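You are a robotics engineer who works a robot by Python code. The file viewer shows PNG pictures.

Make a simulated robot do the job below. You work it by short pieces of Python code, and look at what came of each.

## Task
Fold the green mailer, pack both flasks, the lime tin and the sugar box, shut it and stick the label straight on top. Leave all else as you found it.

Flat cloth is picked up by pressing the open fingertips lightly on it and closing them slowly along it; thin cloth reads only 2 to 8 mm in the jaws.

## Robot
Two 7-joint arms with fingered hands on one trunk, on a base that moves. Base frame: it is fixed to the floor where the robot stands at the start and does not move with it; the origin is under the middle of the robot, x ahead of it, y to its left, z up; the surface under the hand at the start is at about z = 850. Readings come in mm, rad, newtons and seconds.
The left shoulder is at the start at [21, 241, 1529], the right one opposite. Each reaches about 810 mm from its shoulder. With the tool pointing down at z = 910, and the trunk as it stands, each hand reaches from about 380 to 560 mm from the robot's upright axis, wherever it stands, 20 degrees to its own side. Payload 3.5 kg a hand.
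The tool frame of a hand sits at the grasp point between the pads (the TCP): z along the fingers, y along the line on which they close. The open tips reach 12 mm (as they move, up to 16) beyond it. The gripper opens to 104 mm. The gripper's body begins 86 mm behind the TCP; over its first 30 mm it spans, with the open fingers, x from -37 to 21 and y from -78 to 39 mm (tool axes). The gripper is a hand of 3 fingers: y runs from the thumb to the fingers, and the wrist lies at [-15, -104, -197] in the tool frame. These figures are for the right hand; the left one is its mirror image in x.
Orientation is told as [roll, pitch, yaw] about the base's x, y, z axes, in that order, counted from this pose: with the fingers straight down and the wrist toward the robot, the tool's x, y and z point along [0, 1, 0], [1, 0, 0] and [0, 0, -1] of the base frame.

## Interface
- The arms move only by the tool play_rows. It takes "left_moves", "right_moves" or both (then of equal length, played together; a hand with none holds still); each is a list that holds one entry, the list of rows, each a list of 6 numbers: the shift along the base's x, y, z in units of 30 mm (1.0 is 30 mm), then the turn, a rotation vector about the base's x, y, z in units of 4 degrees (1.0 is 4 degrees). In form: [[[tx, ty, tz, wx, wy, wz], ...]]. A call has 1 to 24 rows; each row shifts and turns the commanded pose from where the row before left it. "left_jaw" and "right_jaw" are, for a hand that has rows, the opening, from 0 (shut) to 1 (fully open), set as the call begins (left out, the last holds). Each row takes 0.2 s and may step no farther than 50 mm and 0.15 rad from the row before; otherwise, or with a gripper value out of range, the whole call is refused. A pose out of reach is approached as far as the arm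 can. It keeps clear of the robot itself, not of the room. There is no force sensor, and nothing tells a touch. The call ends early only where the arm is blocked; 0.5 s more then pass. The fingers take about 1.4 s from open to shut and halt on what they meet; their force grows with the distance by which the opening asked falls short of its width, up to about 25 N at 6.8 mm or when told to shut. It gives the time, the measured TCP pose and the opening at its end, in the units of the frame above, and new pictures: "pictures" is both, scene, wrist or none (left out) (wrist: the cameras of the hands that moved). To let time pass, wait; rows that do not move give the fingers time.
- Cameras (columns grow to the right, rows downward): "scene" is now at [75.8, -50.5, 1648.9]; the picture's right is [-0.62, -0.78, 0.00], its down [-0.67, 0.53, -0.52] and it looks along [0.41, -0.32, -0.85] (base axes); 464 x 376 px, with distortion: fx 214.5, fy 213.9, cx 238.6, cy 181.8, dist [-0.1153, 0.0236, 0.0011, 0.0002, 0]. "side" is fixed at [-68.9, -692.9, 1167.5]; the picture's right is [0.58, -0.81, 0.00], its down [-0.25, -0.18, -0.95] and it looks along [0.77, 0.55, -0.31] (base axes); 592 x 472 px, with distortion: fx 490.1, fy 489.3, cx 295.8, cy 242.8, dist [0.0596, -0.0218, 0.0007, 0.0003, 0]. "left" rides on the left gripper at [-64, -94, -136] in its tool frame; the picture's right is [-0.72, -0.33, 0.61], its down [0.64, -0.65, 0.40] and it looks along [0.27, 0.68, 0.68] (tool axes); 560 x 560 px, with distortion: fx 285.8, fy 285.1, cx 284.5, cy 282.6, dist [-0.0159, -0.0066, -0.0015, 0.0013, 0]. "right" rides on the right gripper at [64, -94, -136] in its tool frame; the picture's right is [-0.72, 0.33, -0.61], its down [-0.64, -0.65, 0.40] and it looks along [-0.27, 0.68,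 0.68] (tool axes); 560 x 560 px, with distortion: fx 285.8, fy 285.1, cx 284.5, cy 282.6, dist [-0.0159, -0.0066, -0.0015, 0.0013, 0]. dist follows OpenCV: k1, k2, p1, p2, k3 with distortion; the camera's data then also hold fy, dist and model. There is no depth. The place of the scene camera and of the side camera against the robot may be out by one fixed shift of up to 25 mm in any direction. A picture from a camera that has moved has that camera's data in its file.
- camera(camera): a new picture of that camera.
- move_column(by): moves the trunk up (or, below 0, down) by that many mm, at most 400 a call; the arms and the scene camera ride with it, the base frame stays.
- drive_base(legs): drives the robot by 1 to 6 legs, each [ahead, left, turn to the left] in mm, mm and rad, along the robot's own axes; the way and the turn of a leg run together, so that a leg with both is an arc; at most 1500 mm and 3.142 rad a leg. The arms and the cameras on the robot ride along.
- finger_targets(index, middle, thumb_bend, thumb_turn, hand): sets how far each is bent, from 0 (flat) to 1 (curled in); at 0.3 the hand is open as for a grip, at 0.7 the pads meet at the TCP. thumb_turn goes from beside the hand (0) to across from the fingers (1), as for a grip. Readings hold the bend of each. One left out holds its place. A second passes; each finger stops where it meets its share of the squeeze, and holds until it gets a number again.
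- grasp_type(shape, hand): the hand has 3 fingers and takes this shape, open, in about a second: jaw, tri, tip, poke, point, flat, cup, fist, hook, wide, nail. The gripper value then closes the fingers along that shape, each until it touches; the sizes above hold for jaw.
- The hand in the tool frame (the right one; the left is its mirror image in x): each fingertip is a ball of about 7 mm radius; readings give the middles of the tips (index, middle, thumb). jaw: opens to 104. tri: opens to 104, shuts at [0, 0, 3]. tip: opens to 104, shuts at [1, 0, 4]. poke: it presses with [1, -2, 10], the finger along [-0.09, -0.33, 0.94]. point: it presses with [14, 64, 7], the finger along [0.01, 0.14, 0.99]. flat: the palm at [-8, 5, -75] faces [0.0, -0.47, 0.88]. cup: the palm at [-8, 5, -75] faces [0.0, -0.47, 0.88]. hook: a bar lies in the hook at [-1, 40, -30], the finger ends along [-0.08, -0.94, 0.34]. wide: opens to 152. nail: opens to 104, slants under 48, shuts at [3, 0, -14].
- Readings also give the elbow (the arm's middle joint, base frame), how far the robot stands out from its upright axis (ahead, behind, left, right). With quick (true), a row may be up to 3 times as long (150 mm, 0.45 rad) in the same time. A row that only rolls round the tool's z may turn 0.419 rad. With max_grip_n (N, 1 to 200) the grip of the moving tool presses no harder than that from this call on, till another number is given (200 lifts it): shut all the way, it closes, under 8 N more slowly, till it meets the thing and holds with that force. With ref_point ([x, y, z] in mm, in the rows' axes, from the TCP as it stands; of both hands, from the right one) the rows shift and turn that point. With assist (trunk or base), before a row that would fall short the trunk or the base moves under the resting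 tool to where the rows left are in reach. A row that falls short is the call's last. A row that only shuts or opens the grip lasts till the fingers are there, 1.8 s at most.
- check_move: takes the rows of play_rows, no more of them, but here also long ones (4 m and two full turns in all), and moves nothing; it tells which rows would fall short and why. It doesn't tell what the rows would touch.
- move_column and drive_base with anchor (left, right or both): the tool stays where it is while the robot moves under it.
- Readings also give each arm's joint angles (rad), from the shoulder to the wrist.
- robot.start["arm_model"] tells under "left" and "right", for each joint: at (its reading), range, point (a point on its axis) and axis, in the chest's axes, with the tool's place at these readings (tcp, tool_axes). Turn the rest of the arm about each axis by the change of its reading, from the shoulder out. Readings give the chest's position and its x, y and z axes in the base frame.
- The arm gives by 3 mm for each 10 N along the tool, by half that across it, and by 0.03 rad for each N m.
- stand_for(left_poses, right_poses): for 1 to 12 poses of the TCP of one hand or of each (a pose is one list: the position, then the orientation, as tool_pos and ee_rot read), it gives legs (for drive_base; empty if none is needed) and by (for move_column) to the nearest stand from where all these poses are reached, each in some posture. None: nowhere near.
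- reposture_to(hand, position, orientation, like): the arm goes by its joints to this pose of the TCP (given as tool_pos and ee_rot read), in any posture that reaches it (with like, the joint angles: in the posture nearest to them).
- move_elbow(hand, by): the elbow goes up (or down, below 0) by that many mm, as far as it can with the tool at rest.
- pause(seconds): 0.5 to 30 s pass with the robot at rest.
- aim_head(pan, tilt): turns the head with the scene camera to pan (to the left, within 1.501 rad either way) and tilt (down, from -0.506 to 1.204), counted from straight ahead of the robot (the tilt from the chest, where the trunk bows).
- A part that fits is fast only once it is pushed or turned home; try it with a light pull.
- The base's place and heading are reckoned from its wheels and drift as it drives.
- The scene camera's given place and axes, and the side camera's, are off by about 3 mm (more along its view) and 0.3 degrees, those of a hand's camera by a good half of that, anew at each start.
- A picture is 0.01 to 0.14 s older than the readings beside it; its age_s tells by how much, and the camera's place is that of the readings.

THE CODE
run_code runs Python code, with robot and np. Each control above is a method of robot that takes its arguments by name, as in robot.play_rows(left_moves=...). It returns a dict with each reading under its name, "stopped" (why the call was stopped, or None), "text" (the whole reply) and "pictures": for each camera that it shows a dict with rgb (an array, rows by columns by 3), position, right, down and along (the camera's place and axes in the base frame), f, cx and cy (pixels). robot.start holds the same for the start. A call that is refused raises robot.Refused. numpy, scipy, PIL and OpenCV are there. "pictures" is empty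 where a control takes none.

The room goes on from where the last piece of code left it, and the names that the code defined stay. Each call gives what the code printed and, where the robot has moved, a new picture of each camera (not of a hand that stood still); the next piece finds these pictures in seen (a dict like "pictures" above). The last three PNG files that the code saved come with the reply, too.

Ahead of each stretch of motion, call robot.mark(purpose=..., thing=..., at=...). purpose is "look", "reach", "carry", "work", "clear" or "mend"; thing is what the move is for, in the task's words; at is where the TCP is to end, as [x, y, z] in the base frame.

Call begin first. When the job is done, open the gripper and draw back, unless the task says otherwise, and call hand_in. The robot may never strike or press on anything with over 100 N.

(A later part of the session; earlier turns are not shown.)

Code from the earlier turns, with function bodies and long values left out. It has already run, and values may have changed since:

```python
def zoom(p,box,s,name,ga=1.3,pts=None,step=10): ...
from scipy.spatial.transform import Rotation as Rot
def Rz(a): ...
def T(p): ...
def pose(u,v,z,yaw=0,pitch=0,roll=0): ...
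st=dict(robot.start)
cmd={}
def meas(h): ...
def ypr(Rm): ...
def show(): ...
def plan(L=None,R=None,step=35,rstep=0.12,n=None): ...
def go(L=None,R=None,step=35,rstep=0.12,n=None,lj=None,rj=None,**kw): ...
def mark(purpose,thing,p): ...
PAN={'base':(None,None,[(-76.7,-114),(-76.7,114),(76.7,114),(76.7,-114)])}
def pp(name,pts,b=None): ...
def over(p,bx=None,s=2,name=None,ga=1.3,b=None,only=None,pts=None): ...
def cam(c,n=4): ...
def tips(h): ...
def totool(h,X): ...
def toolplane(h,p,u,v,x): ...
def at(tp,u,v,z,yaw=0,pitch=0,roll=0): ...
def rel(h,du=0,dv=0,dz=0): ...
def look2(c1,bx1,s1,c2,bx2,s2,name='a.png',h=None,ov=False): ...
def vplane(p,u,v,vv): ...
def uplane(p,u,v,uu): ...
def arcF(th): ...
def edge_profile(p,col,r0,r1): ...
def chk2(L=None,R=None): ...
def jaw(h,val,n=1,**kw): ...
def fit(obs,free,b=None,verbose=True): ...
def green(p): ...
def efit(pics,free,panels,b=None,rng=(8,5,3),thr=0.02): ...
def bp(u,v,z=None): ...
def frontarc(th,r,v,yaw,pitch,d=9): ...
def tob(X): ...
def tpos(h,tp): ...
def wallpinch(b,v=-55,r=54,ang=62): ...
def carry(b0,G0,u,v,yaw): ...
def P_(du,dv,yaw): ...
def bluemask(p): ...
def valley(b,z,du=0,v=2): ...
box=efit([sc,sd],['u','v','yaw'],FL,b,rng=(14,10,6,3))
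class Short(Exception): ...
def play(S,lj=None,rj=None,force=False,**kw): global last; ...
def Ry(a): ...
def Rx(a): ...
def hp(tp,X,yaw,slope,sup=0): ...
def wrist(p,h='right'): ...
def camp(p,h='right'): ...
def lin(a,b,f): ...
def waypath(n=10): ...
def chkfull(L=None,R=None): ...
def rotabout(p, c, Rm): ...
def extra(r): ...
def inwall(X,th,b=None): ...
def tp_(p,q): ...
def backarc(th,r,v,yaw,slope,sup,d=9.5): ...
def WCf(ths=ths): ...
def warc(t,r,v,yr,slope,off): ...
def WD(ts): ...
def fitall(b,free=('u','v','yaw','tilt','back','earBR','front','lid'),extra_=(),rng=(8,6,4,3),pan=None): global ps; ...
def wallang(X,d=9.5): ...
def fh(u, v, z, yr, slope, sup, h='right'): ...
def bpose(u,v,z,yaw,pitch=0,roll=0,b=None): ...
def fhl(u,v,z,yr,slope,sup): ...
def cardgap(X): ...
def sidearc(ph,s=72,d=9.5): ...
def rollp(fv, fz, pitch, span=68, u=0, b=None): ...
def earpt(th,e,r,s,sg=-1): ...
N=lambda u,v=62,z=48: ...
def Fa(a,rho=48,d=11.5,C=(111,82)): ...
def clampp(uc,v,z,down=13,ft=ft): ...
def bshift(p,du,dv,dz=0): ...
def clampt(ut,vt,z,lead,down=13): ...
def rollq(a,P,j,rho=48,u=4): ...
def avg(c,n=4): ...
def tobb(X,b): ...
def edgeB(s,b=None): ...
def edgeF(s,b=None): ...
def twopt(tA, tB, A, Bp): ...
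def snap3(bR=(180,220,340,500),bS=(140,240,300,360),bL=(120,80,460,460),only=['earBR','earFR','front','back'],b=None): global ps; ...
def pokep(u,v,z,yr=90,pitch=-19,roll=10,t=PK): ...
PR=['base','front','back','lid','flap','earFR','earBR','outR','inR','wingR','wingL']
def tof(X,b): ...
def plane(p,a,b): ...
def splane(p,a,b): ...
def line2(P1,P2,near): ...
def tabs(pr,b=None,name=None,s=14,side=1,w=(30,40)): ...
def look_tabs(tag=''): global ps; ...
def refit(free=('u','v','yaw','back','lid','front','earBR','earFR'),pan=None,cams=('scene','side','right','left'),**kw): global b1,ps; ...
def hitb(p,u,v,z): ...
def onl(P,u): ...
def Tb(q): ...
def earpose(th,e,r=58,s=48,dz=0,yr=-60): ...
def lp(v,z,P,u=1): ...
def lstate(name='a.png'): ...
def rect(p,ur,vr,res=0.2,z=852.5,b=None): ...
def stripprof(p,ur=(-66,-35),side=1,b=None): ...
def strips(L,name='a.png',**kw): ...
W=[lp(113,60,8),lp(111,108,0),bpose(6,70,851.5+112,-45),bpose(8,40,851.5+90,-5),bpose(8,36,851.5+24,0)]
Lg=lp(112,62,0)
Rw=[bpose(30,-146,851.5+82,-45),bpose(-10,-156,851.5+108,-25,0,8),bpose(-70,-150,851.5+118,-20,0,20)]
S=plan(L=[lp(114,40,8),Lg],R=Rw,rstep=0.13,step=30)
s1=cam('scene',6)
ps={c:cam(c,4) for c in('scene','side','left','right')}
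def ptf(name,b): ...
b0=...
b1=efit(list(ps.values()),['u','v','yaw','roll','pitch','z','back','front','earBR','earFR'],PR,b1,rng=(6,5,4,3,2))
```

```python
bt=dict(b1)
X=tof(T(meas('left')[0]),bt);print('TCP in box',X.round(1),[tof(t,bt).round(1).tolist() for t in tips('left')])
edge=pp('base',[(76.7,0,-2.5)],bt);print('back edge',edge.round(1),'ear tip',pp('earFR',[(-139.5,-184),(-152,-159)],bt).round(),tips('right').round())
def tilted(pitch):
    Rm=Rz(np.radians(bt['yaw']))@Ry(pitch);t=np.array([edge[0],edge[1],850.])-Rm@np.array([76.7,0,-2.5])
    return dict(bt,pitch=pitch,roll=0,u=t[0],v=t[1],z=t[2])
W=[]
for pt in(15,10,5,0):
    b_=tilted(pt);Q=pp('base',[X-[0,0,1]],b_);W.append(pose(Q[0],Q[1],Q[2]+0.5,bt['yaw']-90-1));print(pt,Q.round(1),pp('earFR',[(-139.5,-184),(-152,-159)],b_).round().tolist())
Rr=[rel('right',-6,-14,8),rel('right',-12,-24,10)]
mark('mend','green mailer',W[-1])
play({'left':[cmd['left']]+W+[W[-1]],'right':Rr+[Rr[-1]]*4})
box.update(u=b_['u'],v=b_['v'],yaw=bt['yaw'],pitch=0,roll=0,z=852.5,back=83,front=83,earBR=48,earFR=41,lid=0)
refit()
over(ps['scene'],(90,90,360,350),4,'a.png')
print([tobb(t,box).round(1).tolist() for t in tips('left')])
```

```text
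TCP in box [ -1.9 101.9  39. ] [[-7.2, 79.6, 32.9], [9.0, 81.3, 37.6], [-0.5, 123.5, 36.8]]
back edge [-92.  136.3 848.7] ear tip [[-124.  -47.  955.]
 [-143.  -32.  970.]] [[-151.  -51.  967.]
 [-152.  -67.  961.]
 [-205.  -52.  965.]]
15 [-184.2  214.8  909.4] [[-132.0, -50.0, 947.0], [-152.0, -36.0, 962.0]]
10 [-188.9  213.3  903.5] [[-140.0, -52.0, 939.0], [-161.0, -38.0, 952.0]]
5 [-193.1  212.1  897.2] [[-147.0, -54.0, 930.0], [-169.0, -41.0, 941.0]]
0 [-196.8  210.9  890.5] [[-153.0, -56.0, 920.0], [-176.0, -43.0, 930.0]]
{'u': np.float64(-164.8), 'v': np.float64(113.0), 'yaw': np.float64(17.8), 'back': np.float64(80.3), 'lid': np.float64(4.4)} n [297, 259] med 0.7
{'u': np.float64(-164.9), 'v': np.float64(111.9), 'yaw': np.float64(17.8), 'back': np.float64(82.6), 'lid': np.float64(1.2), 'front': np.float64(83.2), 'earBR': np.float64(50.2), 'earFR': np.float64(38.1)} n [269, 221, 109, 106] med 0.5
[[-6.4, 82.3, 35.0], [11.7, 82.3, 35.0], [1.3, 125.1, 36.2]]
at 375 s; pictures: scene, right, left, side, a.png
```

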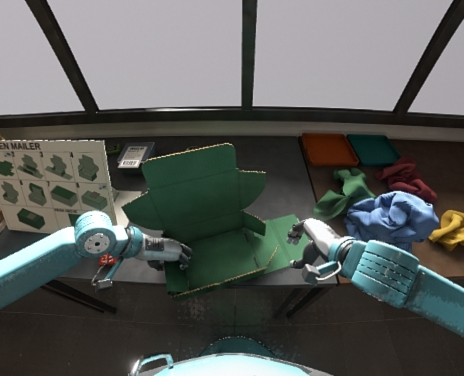

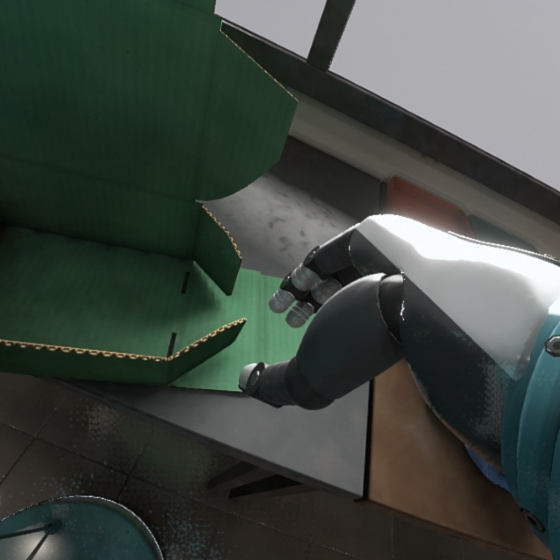

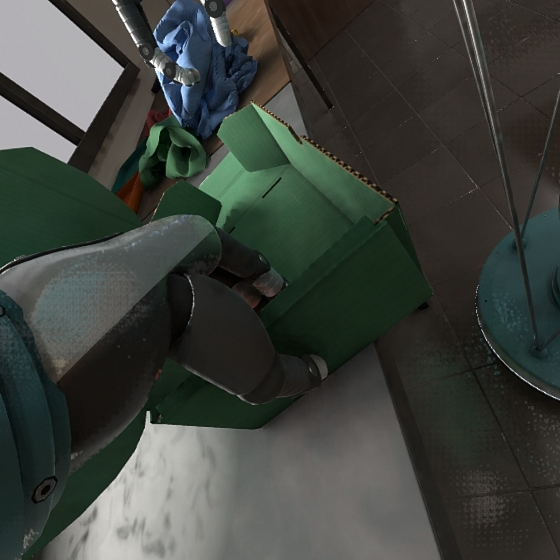

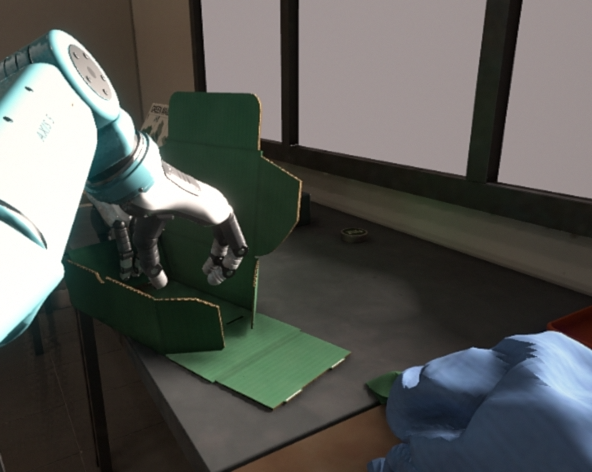

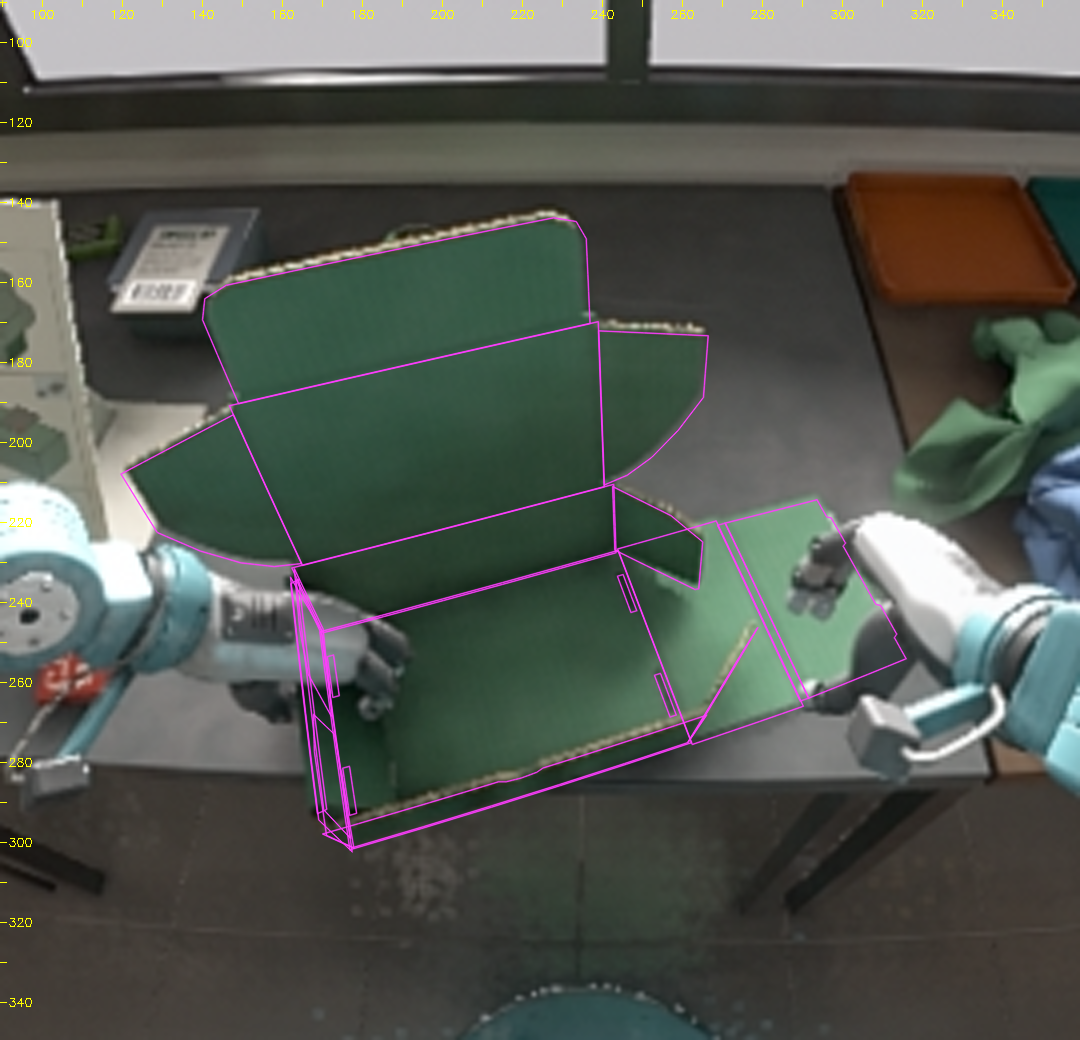

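```python
tT2=np.array([0,-26.5,3.])
def thp(u,v,z,yr=0): p,Rm=bpose(u,v,851.5+z,yr);return p-Rm@tT2,Rm
Rw=[thp(-89,-125,108,-8),thp(-88.5,-92,96),thp(-88.5,-92,83.5)]
Lw=[lp(108,28,5),lp(114,19,9)]
mark('mend','green mailer front wall',Rw[-1])
go(L=Lw,R=Rw,lj=0.2,step=26)
print([tobb(t,box).round(1).tolist() for t in tips('right')],[tobb(t,box).round(1).tolist() for t in tips('left')])
play({'right':[thp(-85,-92,83),thp(-81,-92,83),thp(-77.5,-92,83)]})
refit(front=89)
show();print([tobb(t,box).round(1).tolist() for t in tips('right')],[tobb(t,box).round(1).tolist() for t in tips('left')])
zoom(ps['left'],(180,90,440,420),3,'a.png',2.0)
```

```text
[[-37.0, -87.3, 79.4], [-36.2, -104.5, 79.9], [-92.9, -92.2, 80.3]] [[-4.2, 97.2, 18.4], [13.5, 96.0, 18.9], [2.9, 129.0, 15.2]]
{'u': np.float64(-159.0), 'v': np.float64(122.2), 'yaw': np.float64(21.4), 'back': np.float64(80.6), 'lid': np.float64(4.6)} n [280, 217] med 0.76
{'u': np.float64(-158.7), 'v': np.float64(122.2), 'yaw': np.float64(21.6), 'back': np.float64(81.0), 'lid': np.float64(4.0), 'front': np.float64(83.4), 'earBR': np.float64(51.9), 'earFR': np.float64(37.9)} n [253, 182, 119, 120] med 0.6
left T [-197.6  221.4  870.6] ypr [-72.1  -8.8   0.1] err [1.2 0.6 0.1] 0.2 w 19.6 jaw [0.63, 0.62, 0.62, 1.0] 
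    tips [[-197.7, 203.5, 869.5], [-182.6, 208.2, 869.3], [-203.8, 238.7, 864.8]] elbow [-429.  531. 1120.] q [0.318, 0.974, -0.848, 1.962, 1.339, -0.698, -0.745]
right T [-184.6    7.5  935.2] ypr [17.6  0.1 -0.2] err [ 0.7 -1.2 -2.3] 0.3 w 40.2 jaw [0.55, 0.55, 0.55, 1.0] 
    tips [[-161.1, 20.8, 930.9], [-155.0, 4.7, 931.4], [-212.8, -0.8, 931.8]] elbow [-344. -300. 1057.] q [0.567, 0.466, -1.161, 2.229, 0.131, -1.587, 0.977]
t 378.2 chest [-511.6   52.9 1300.1] out [416.0, 240.0, 554.0, 420.0]
[[-39.5, -93.4, 79.4], [-39.8, -110.6, 79.9], [-95.6, -94.5, 80.3]] [[-6.4, 90.0, 18.0], [9.4, 88.7, 17.8], [0.9, 125.0, 13.3]]
at 378 s; pictures: scene, right, left, side, a.png
```

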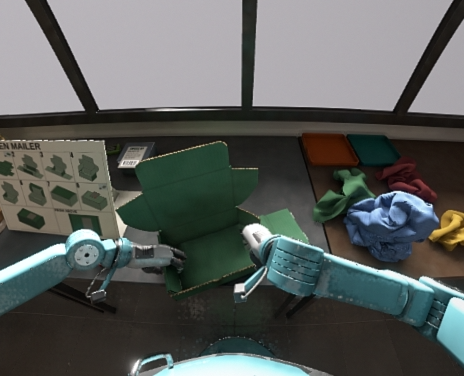

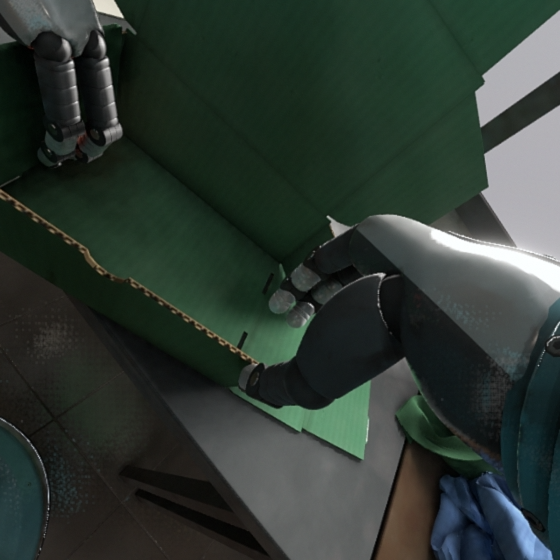

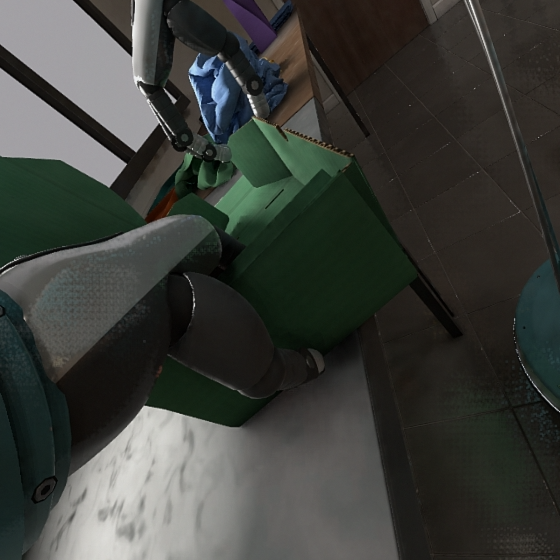

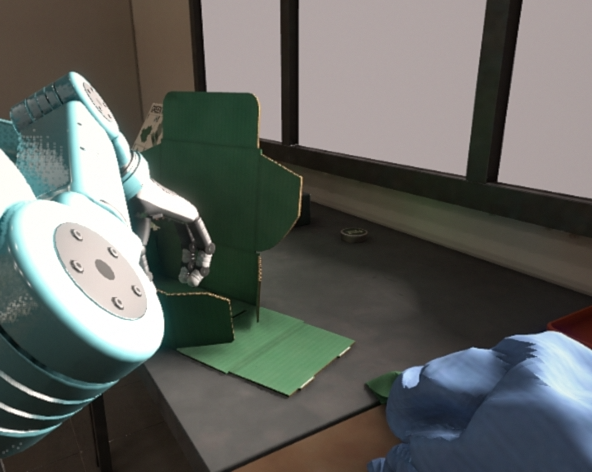

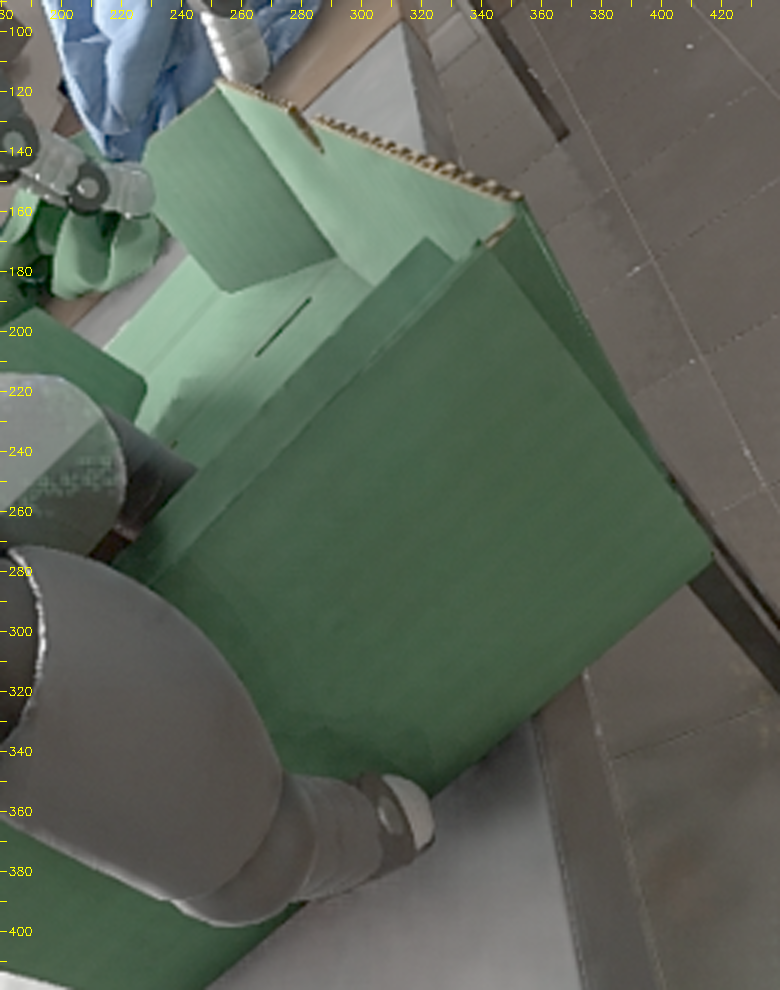

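```python
def fwp(th,r=62,v=-92,dz=0):
    t=np.radians(th);return bpose(-76.7-r*np.cos(t),v,851.5+r*np.sin(t)+3.5+dz,0,th-86)
play({'right':[bpose(-78,-93,851.5+76,-2),fwp(83.4),fwp(83.4)]},rj=0.0,max_grip_n=20)
print(st['right_width'],[tobb(t,box).round(1).tolist() for t in tips('right')])
play({'right':[fwp(83.4,dz=-4),fwp(87,dz=-5),fwp(91,dz=-5),fwp(91,dz=-5)]})
refit(front=89)
show();print([tobb(t,box).round(1).tolist() for t in tips('right')],[tobb(t,box).round(1).tolist() for t in tips('left')])
zoom(ps['left'],(180,90,440,420),3,'a.png',2.0)
zoom(ps['right'],(0,0,200,240),4,'b.png',2.0)
```

```text
26.3 [[-66.9, -86.9, 60.3], [-69.5, -102.6, 60.7], [-111.0, -91.6, 59.8]]
{'u': np.float64(-159.7), 'v': np.float64(121.4), 'yaw': np.float64(20.5), 'back': np.float64(80.2), 'lid': np.float64(5.2)} n [249, 215] med 0.79
{'u': np.float64(-159.3), 'v': np.float64(120.2), 'yaw': np.float64(20.9), 'back': np.float64(83.2), 'lid': np.float64(1.2), 'front': np.float64(83.8), 'earBR': np.float64(49.7), 'earFR': np.float64(39.4)} n [233, 189, 107, 112] med 0.55
left T [-197.6  221.4  870.6] ypr [-72.1  -8.8   0.1] err [1.2 0.6 0.1] 0.2 w 19.5 jaw [0.63, 0.62, 0.62, 1.0] 
    tips [[-197.7, 203.5, 869.5], [-182.6, 208.2, 869.3], [-203.8, 238.7, 864.8]] elbow [-429.  531. 1120.] q [0.319, 0.974, -0.846, 1.963, 1.339, -0.698, -0.745]
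right T [-194.7    8.7  910.5] ypr [21.5  4.9 -0.3] err [ 0.4 -0.2 -1.5] 0.3 w 5.3 jaw [0.7, 0.71, 0.62, 1.0] 
    tips [[-193.6, 15.1, 906.3], [-188.2, 0.6, 907.1], [-212.2, 1.9, 908.5]] elbow [-342. -300. 1058.] q [0.578, 0.473, -1.19, 2.164, 0.213, -1.532, 0.934]
t 380.6 chest [-511.4   52.9 1299.8] out [394.0, 240.0, 554.0, 421.0]
[[-69.4, -85.9, 54.8], [-69.6, -101.4, 55.6], [-91.5, -91.7, 57.0]] [[-6.2, 91.6, 18.0], [9.6, 90.5, 17.8], [0.7, 126.7, 13.3]]
at 381 s; pictures: scene, right, side, a.png, b.png
```

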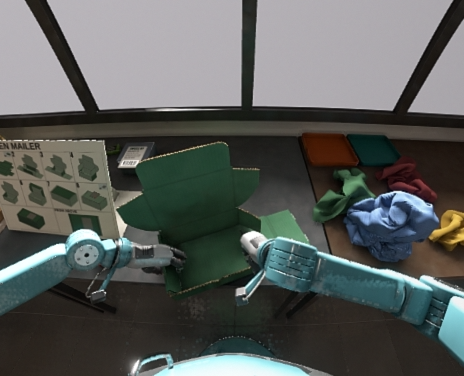

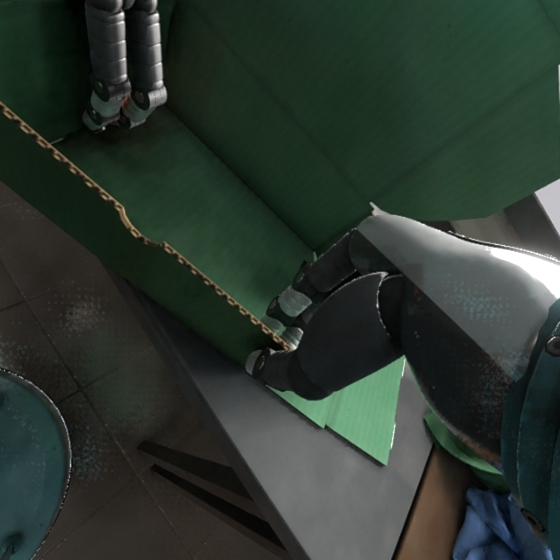

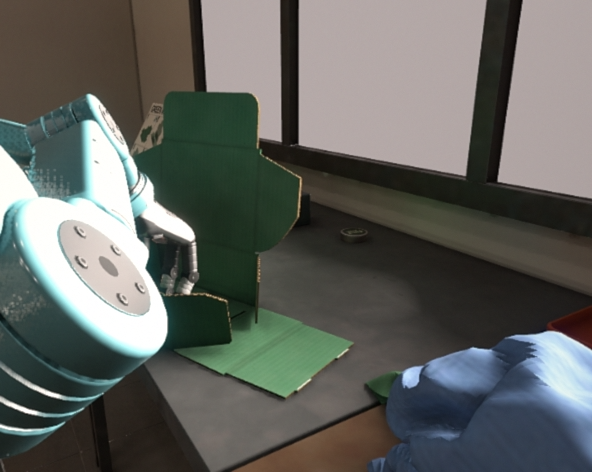

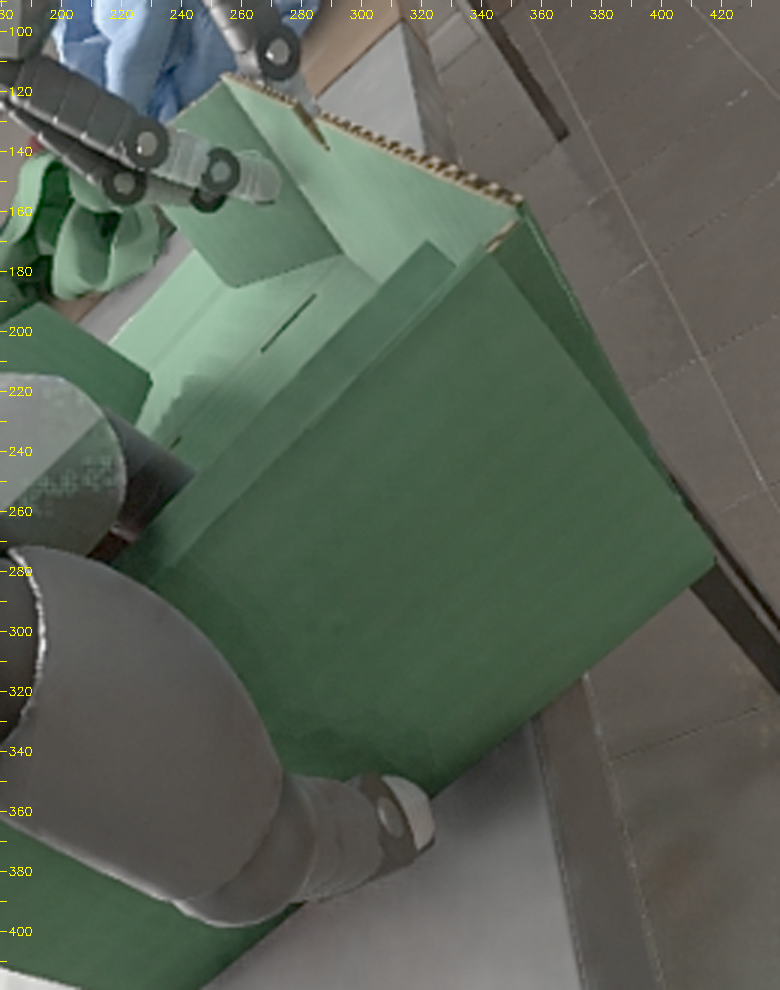

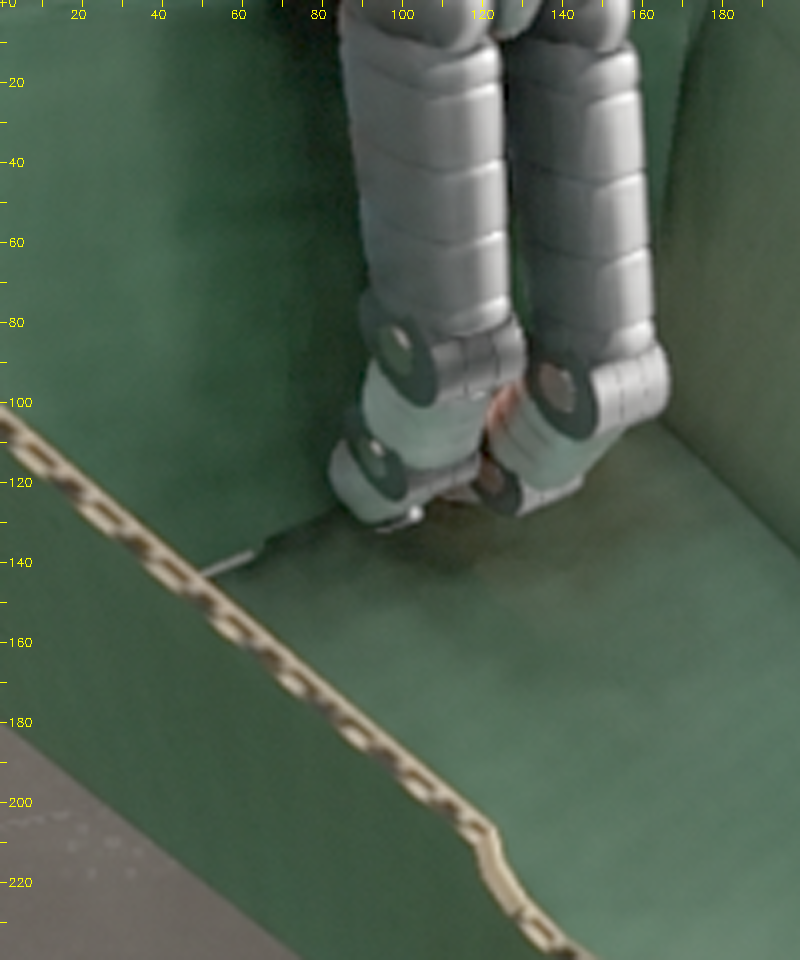

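```python
jaw('right',0.0,n=1)
print(st['right_width'],[tobb(t,box).round(1).tolist() for t in tips('right')],tobb(T(meas('right')[0]),box).round(1))
c0=cmd['right']
play({'right':[bshift(c0,0,0,-4),bshift(c0,2,0,-5),bshift(c0,2,0,-5)]})
refit(front=88)
show();print([tobb(t,box).round(1).tolist() for t in tips('right')],[tobb(t,box).round(1).tolist() for t in tips('left')])
zoom(ps['left'],(180,90,440,420),3,'a.png',2.0)
```

```text
0.5 [[-72.6, -86.1, 55.9], [-71.3, -102.4, 56.4], [-85.6, -91.4, 57.4]] [-72.6 -91.4  58.9]
{'u': np.float64(-157.5), 'v': np.float64(121.8), 'yaw': np.float64(21.5), 'back': np.float64(82.2), 'lid': np.float64(2.8)} n [260, 215] med 0.7
{'u': np.float64(-158.1), 'v': np.float64(120.7), 'yaw': np.float64(21.9), 'back': np.float64(82.4), 'lid': np.float64(2.2), 'front': np.float64(86.5), 'earBR': np.float64(50.4), 'earFR': np.float64(39.8)} n [232, 182, 124, 112] med 0.52
left T [-197.9  221.3  870.6] ypr [-72.1  -8.8   0.1] err [0.9 0.5 0.1] 0.2 w 19.6 jaw [0.63, 0.62, 0.62, 1.0] 
    tips [[-198.0, 203.4, 869.5], [-182.9, 208.0, 869.3], [-204.1, 238.6, 864.8]] elbow [-427.  532. 1120.] q [0.319, 0.974, -0.848, 1.962, 1.339, -0.696, -0.745]
right T [-191.8    9.2  909. ] ypr [21.5  4.8  0. ] err [ 1.5 -0.3  2. ] 0.2 w 0.3 jaw [0.72, 0.72, 0.65, 1.0] 
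    tips [[-194.9, 13.1, 906.0], [-188.7, -2.6, 906.5], [-204.0, 4.6, 907.5]] elbow [-343. -300. 1059.] q [0.579, 0.471, -1.187, 2.152, 0.22, -1.52, 0.929]
t 382.1 chest [-512.    52.9 1299.9] out [396.0, 240.0, 554.0, 421.0]
[[-74.3, -86.2, 54.5], [-74.3, -103.1, 55.0], [-85.8, -90.7, 56.0]] [[-6.3, 91.6, 18.0], [9.4, 90.3, 17.8], [1.1, 126.6, 13.3]]
at 382 s; pictures: scene, right, side, a.png
```

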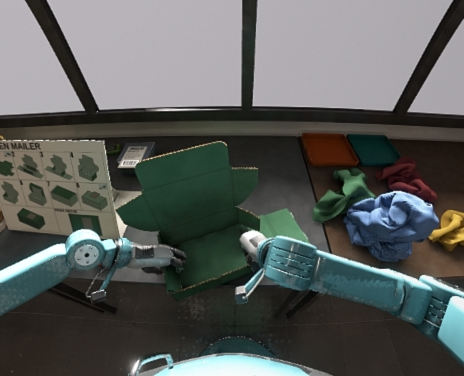

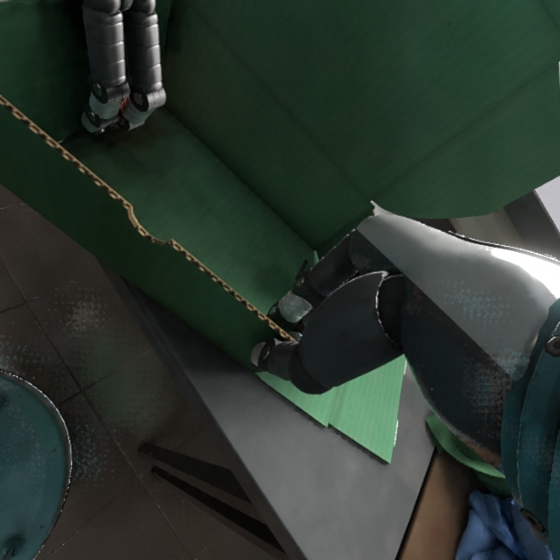

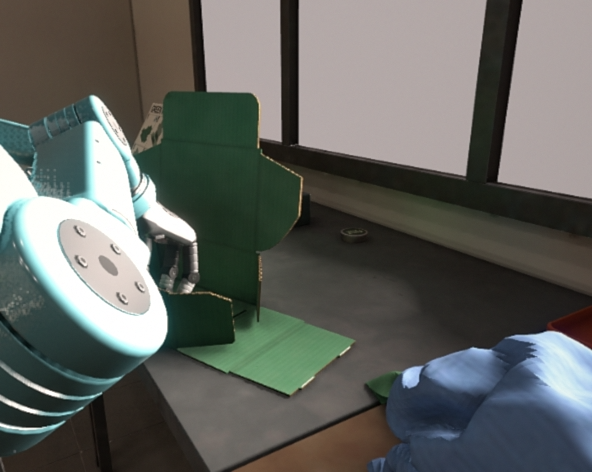

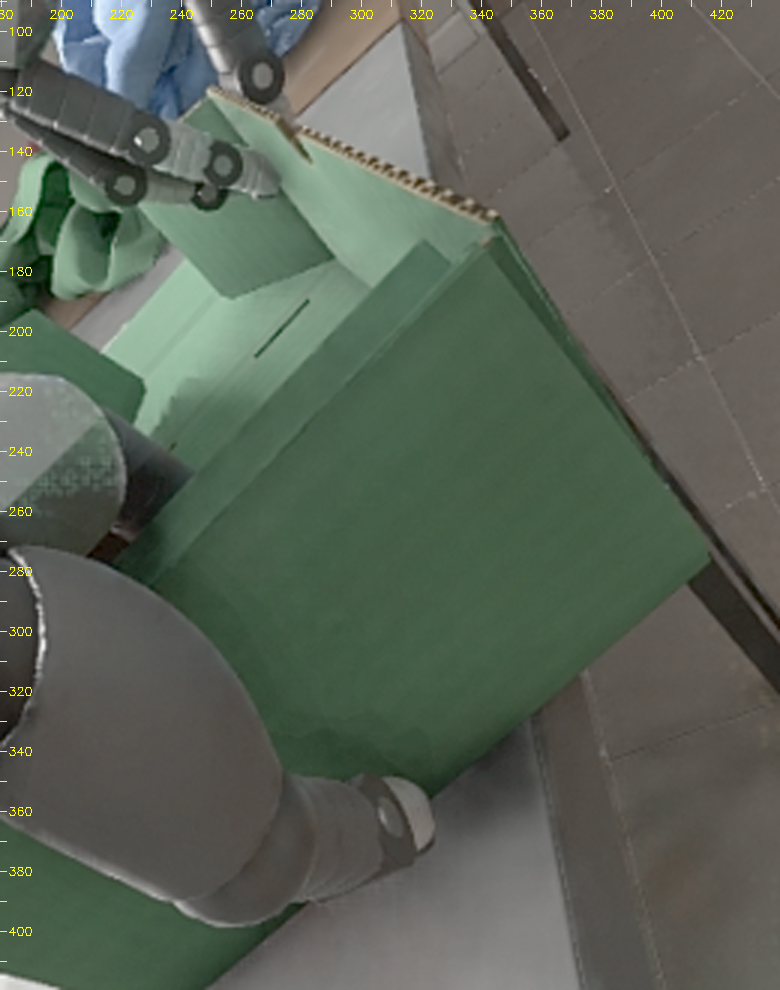

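```python
c0=cmd['right']
play({'right':[bshift(c0,2,0,0),bshift(c0,4,0,0),bshift(c0,4,0,0)],'left':plan(L=lp(114,19,9),n=3)['left']})
refit(front=90)
show();print([tobb(t,box).round(1).tolist() for t in tips('right')],[tobb(t,box).round(1).tolist() for t in tips('left')])
zoom(ps['left'],(180,90,440,420),3,'a.png',2.0)
```

```text
{'u': np.float64(-157.7), 'v': np.float64(121.1), 'yaw': np.float64(21.7), 'back': np.float64(82.2), 'lid': np.float64(2.8)} n [259, 232] med 0.72
{'u': np.float64(-157.3), 'v': np.float64(121.5), 'yaw': np.float64(21.7), 'back': np.float64(82.9), 'lid': np.float64(1.9), 'front': np.float64(89.4), 'earBR': np.float64(49.9), 'earFR': np.float64(40.3)} n [233, 201, 133, 91] med 0.52
left T [-199.4  225.6  869.5] ypr [-68.4  -9.1   0.2] err [ 0.1 -1.3 -1. ] 0.3 w 20.5 jaw [0.61, 0.61, 0.62, 1.0] 
    tips [[-198.8, 206.7, 868.1], [-182.3, 212.8, 868.5], [-206.8, 242.5, 863.6]] elbow [-434.  534. 1125.] q [0.279, 0.997, -0.831, 1.99, 1.274, -0.651, -0.654]
right T [-188.6   11.6  909.1] ypr [21.5  4.9  0. ] err [1.  0.6 2.1] 0.1 w 0.3 jaw [0.71, 0.72, 0.65, 1.0] 
    tips [[-191.7, 15.5, 906.1], [-185.5, -0.2, 906.6], [-200.7, 7.0, 907.6]] elbow [-339. -299. 1060.] q [0.586, 0.463, -1.182, 2.138, 0.229, -1.518, 0.923]
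t 383.3 chest [-511.7   52.4 1299.8] out [400.0, 240.0, 558.0, 418.0]
[[-71.2, -85.7, 54.6], [-71.2, -102.6, 55.1], [-82.7, -90.3, 56.1]] [[-7.1, 94.5, 16.6], [10.5, 94.1, 17.0], [-1.2, 130.7, 12.1]]
at 383 s; pictures: scene, right, left, side, a.png
```

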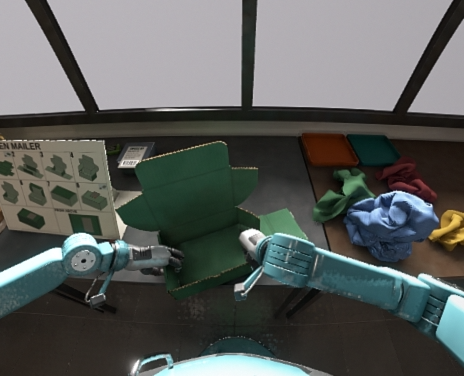

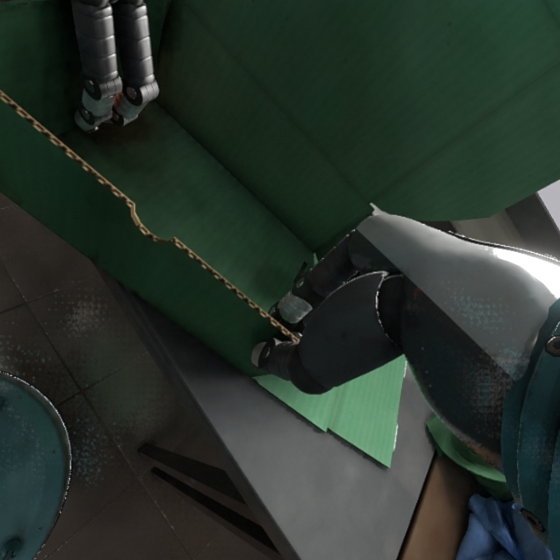

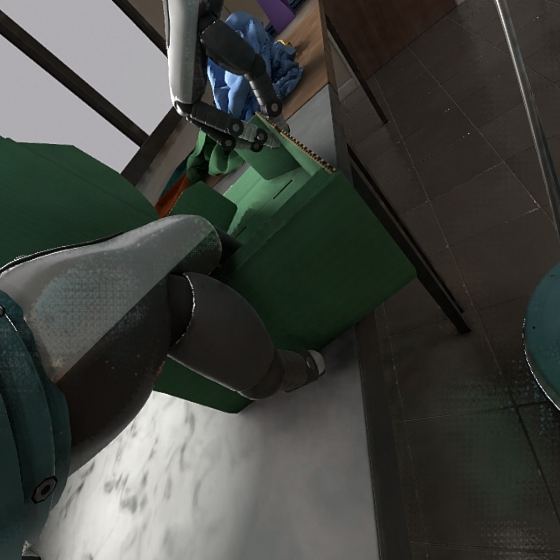

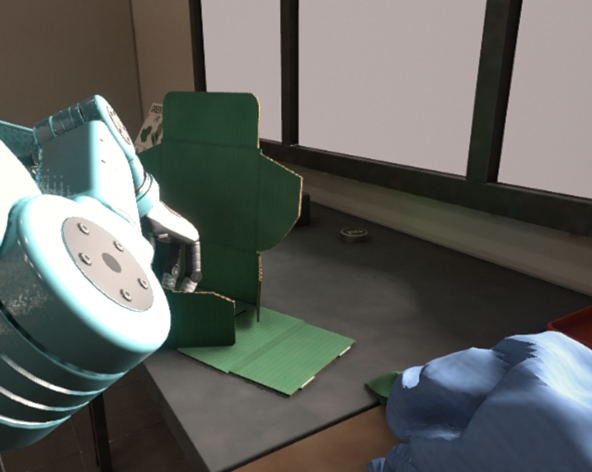

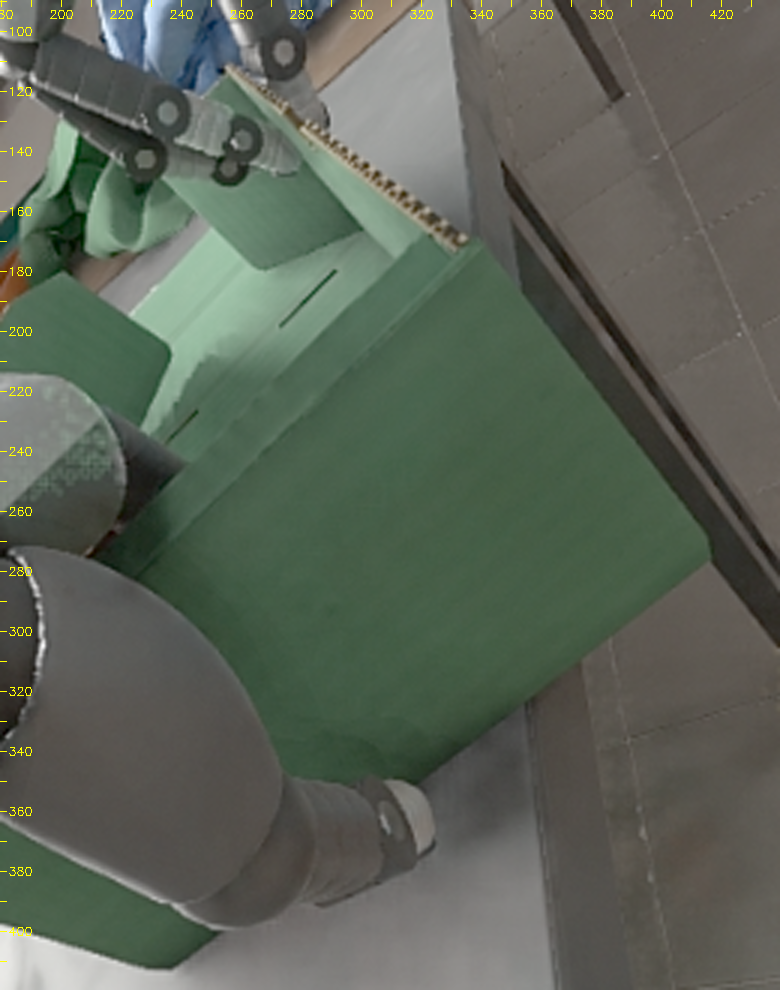

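```python
play({'left':[lp(114.5,14,9),lp(114.5,10,9),lp(114.5,10,9)]})
p2=lstate('a.png')
G=earpose(83,60)
c0=cmd['right']
Rw=[bshift(c0,0,0,22),bpose(-62,-108,851.5+104,-10),bpose(0,-135,851.5+104,-35),bpose(36,-140,851.5+84,-56),G]
S=plan(R=Rw,rstep=0.13,step=32)
for p in S['right']: print([tobb(tp_(p,q),box).round().tolist() for q in([6,27,4],[0,-27,2],[14,48,-45])],tobb(camp(p),box).round())
print(chkfull(R=Rw))
```

```text
TCP [  1.6 113.   12.2] cmd [  1.  114.5  10. ] ypr [-68.4  -8.9   0.2] w 22.4 [[-4.4, 96.1, 10.9], [12.5, 96.1, 12.7], [1.1, 131.5, 6.4]]
[[-43.0, -88.0, 75.0], [-97.0, -92.0, 81.0], [-18.0, -81.0, 123.0]] [-151.  -27.  224.]
[[-37.0, -101.0, 93.0], [-91.0, -100.0, 96.0], [-14.0, -96.0, 142.0]] [-146.  -28.  235.]
[[-24.0, -113.0, 100.0], [-78.0, -106.0, 102.0], [-2.0, -110.0, 149.0]] [-128.  -27.  240.]
[[-8.0, -124.0, 100.0], [-60.0, -110.0, 102.0], [15.0, -124.0, 149.0]] [-100.  -26.  240.]
[[8.0, -134.0, 100.0], [-42.0, -114.0, 102.0], [31.0, -137.0, 149.0]] [-72. -27. 240.]
[[24.0, -145.0, 100.0], [-24.0, -119.0, 102.0], [46.0, -150.0, 149.0]] [-43. -28. 240.]
[[35.0, -150.0, 94.0], [-10.0, -119.0, 96.0], [56.0, -157.0, 143.0]] [-18. -26. 234.]
[[45.0, -154.0, 88.0], [4.0, -118.0, 90.0], [65.0, -164.0, 137.0]] [  6. -25. 228.]
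[[54.0, -158.0, 81.0], [18.0, -118.0, 83.0], [73.0, -171.0, 130.0]] [ 31. -26. 221.]
[[62.0, -157.0, 58.0], [30.0, -114.0, 61.0], [80.0, -172.0, 107.0]] [ 54. -24. 198.]
every row is in reach
at 384 s; pictures: scene, left, side, a.png
```

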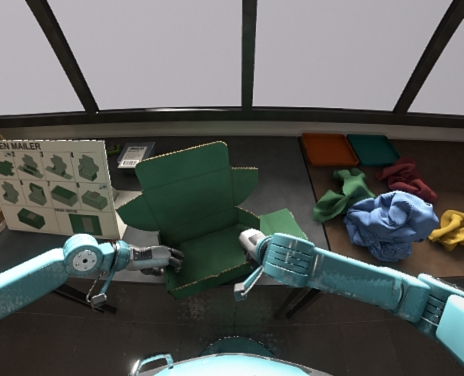

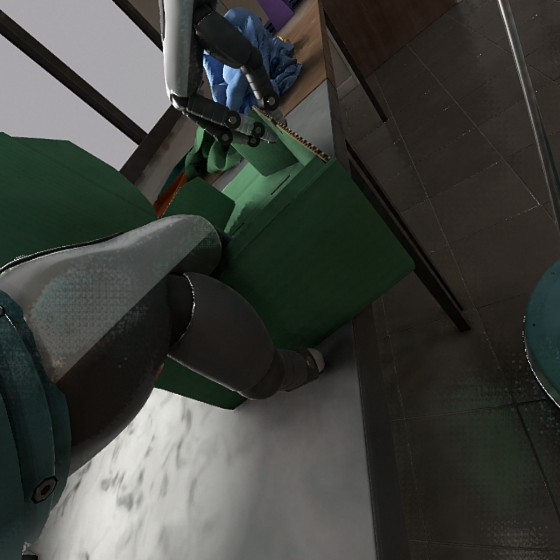

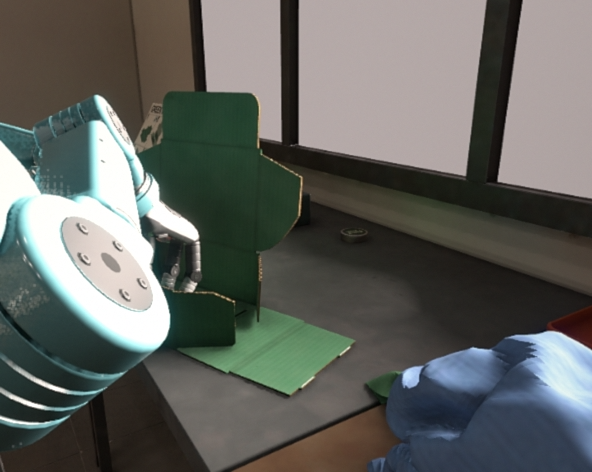

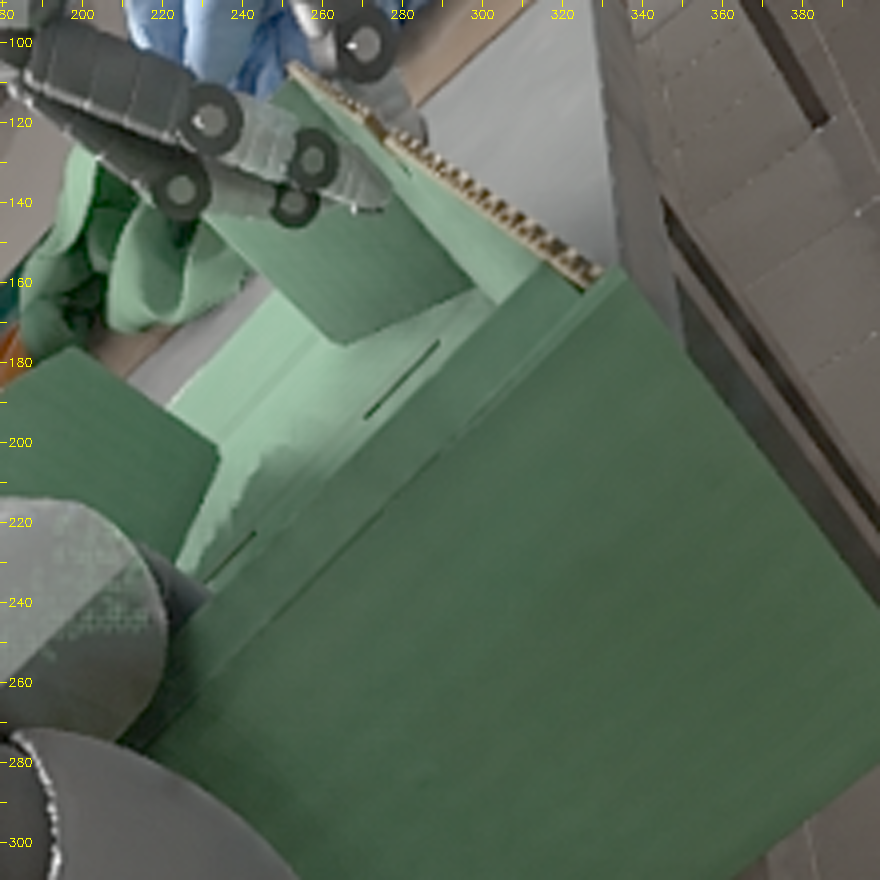

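```python
mark('mend','green mailer back wall',G)
jaw('right',0.385)
play(S)
jaw('right',0.0,n=1,max_grip_n=20)
print(st['right_width'],[tobb(t,box).round(1).tolist() for t in tips('right')])
if st['right_width']>4: jaw('right',0.0,n=1);print(st['right_width'])
play({'right':[earpose(83.5,60,dz=-2),earpose(87,60,dz=-3.5),earpose(90.5,60,dz=-4),earpose(90.5,60,dz=-4)]})
refit(front=89,back=89,lid=0,earBR=60,cams=('scene','side','left'))
show()
p2=lstate('b.png')
strips([cam('left',10)])
```

```text
0.1 [[49.5, -138.9, 58.7], [35.8, -148.2, 58.8], [38.7, -129.8, 60.1]]
{'u': np.float64(-160.2), 'v': np.float64(126.4), 'yaw': np.float64(21.5), 'back': np.float64(83.2), 'lid': np.float64(11.5)} n [252, 236] med 0.76
{'u': np.float64(-159.8), 'v': np.float64(126.8), 'yaw': np.float64(21.5), 'back': np.float64(86.4), 'lid': np.float64(7.2), 'front': np.float64(83.6), 'earBR': np.float64(62.3), 'earFR': np.float64(39.4)} n [232, 195, 112] med 0.52
left T [-198.7  226.7  864.9] ypr [-68.3  -8.9   0.3] err [ 0.  -1.6  3.4] 0.3 w 24.2 jaw [0.62, 0.63, 0.6, 1.0] 
    tips [[-197.0, 207.3, 863.4], [-182.3, 214.7, 865.3], [-205.2, 243.9, 859.9]] elbow [-435.  532. 1123.] q [0.281, 0.984, -0.836, 1.965, 1.281, -0.646, -0.674]
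right T [-72.9   6.8 907.7] ypr [-38.7  -3.1   5.6] err [ 0.8 -0.5  2.6] 0.3 w 0.1 jaw [0.7, 0.7, 0.7, 1.0] 
    tips [[-65.7, 10.8, 904.1], [-74.4, -5.6, 903.9], [-78.6, 11.1, 904.5]] elbow [-322. -189. 1046.] q [0.609, 0.084, -1.035, 1.634, -0.208, -1.822, 1.613]
t 392.1 chest [-512.7   52.  1299.7] out [495.0, 240.0, 556.0, 309.0]
TCP [  0.4 107.2  13.4] cmd [  1.  108.6  10. ] ypr [-68.3  -8.9   0.3] w 24.2 [[-5.1, 88.5, 11.9], [11.3, 90.1, 13.8], [0.6, 125.6, 8.4]]
el 24.8 flat would be 4.43 20deg 6.39
code157:5: RuntimeWarning: invalid value encountered in power
  im=np.clip((im/np.median(im[:40,:,1])*0.35)**0.8*255,0,255)[::-1]
code157:6: RuntimeWarning: invalid value encountered in cast
  cols.append(cv2.resize(im.astype(np.uint8),None,fx=8,fy=5,interpolation=cv2.INTER_LINEAR))
at 392 s; pictures: scene, right, side, b.png, a.png
```

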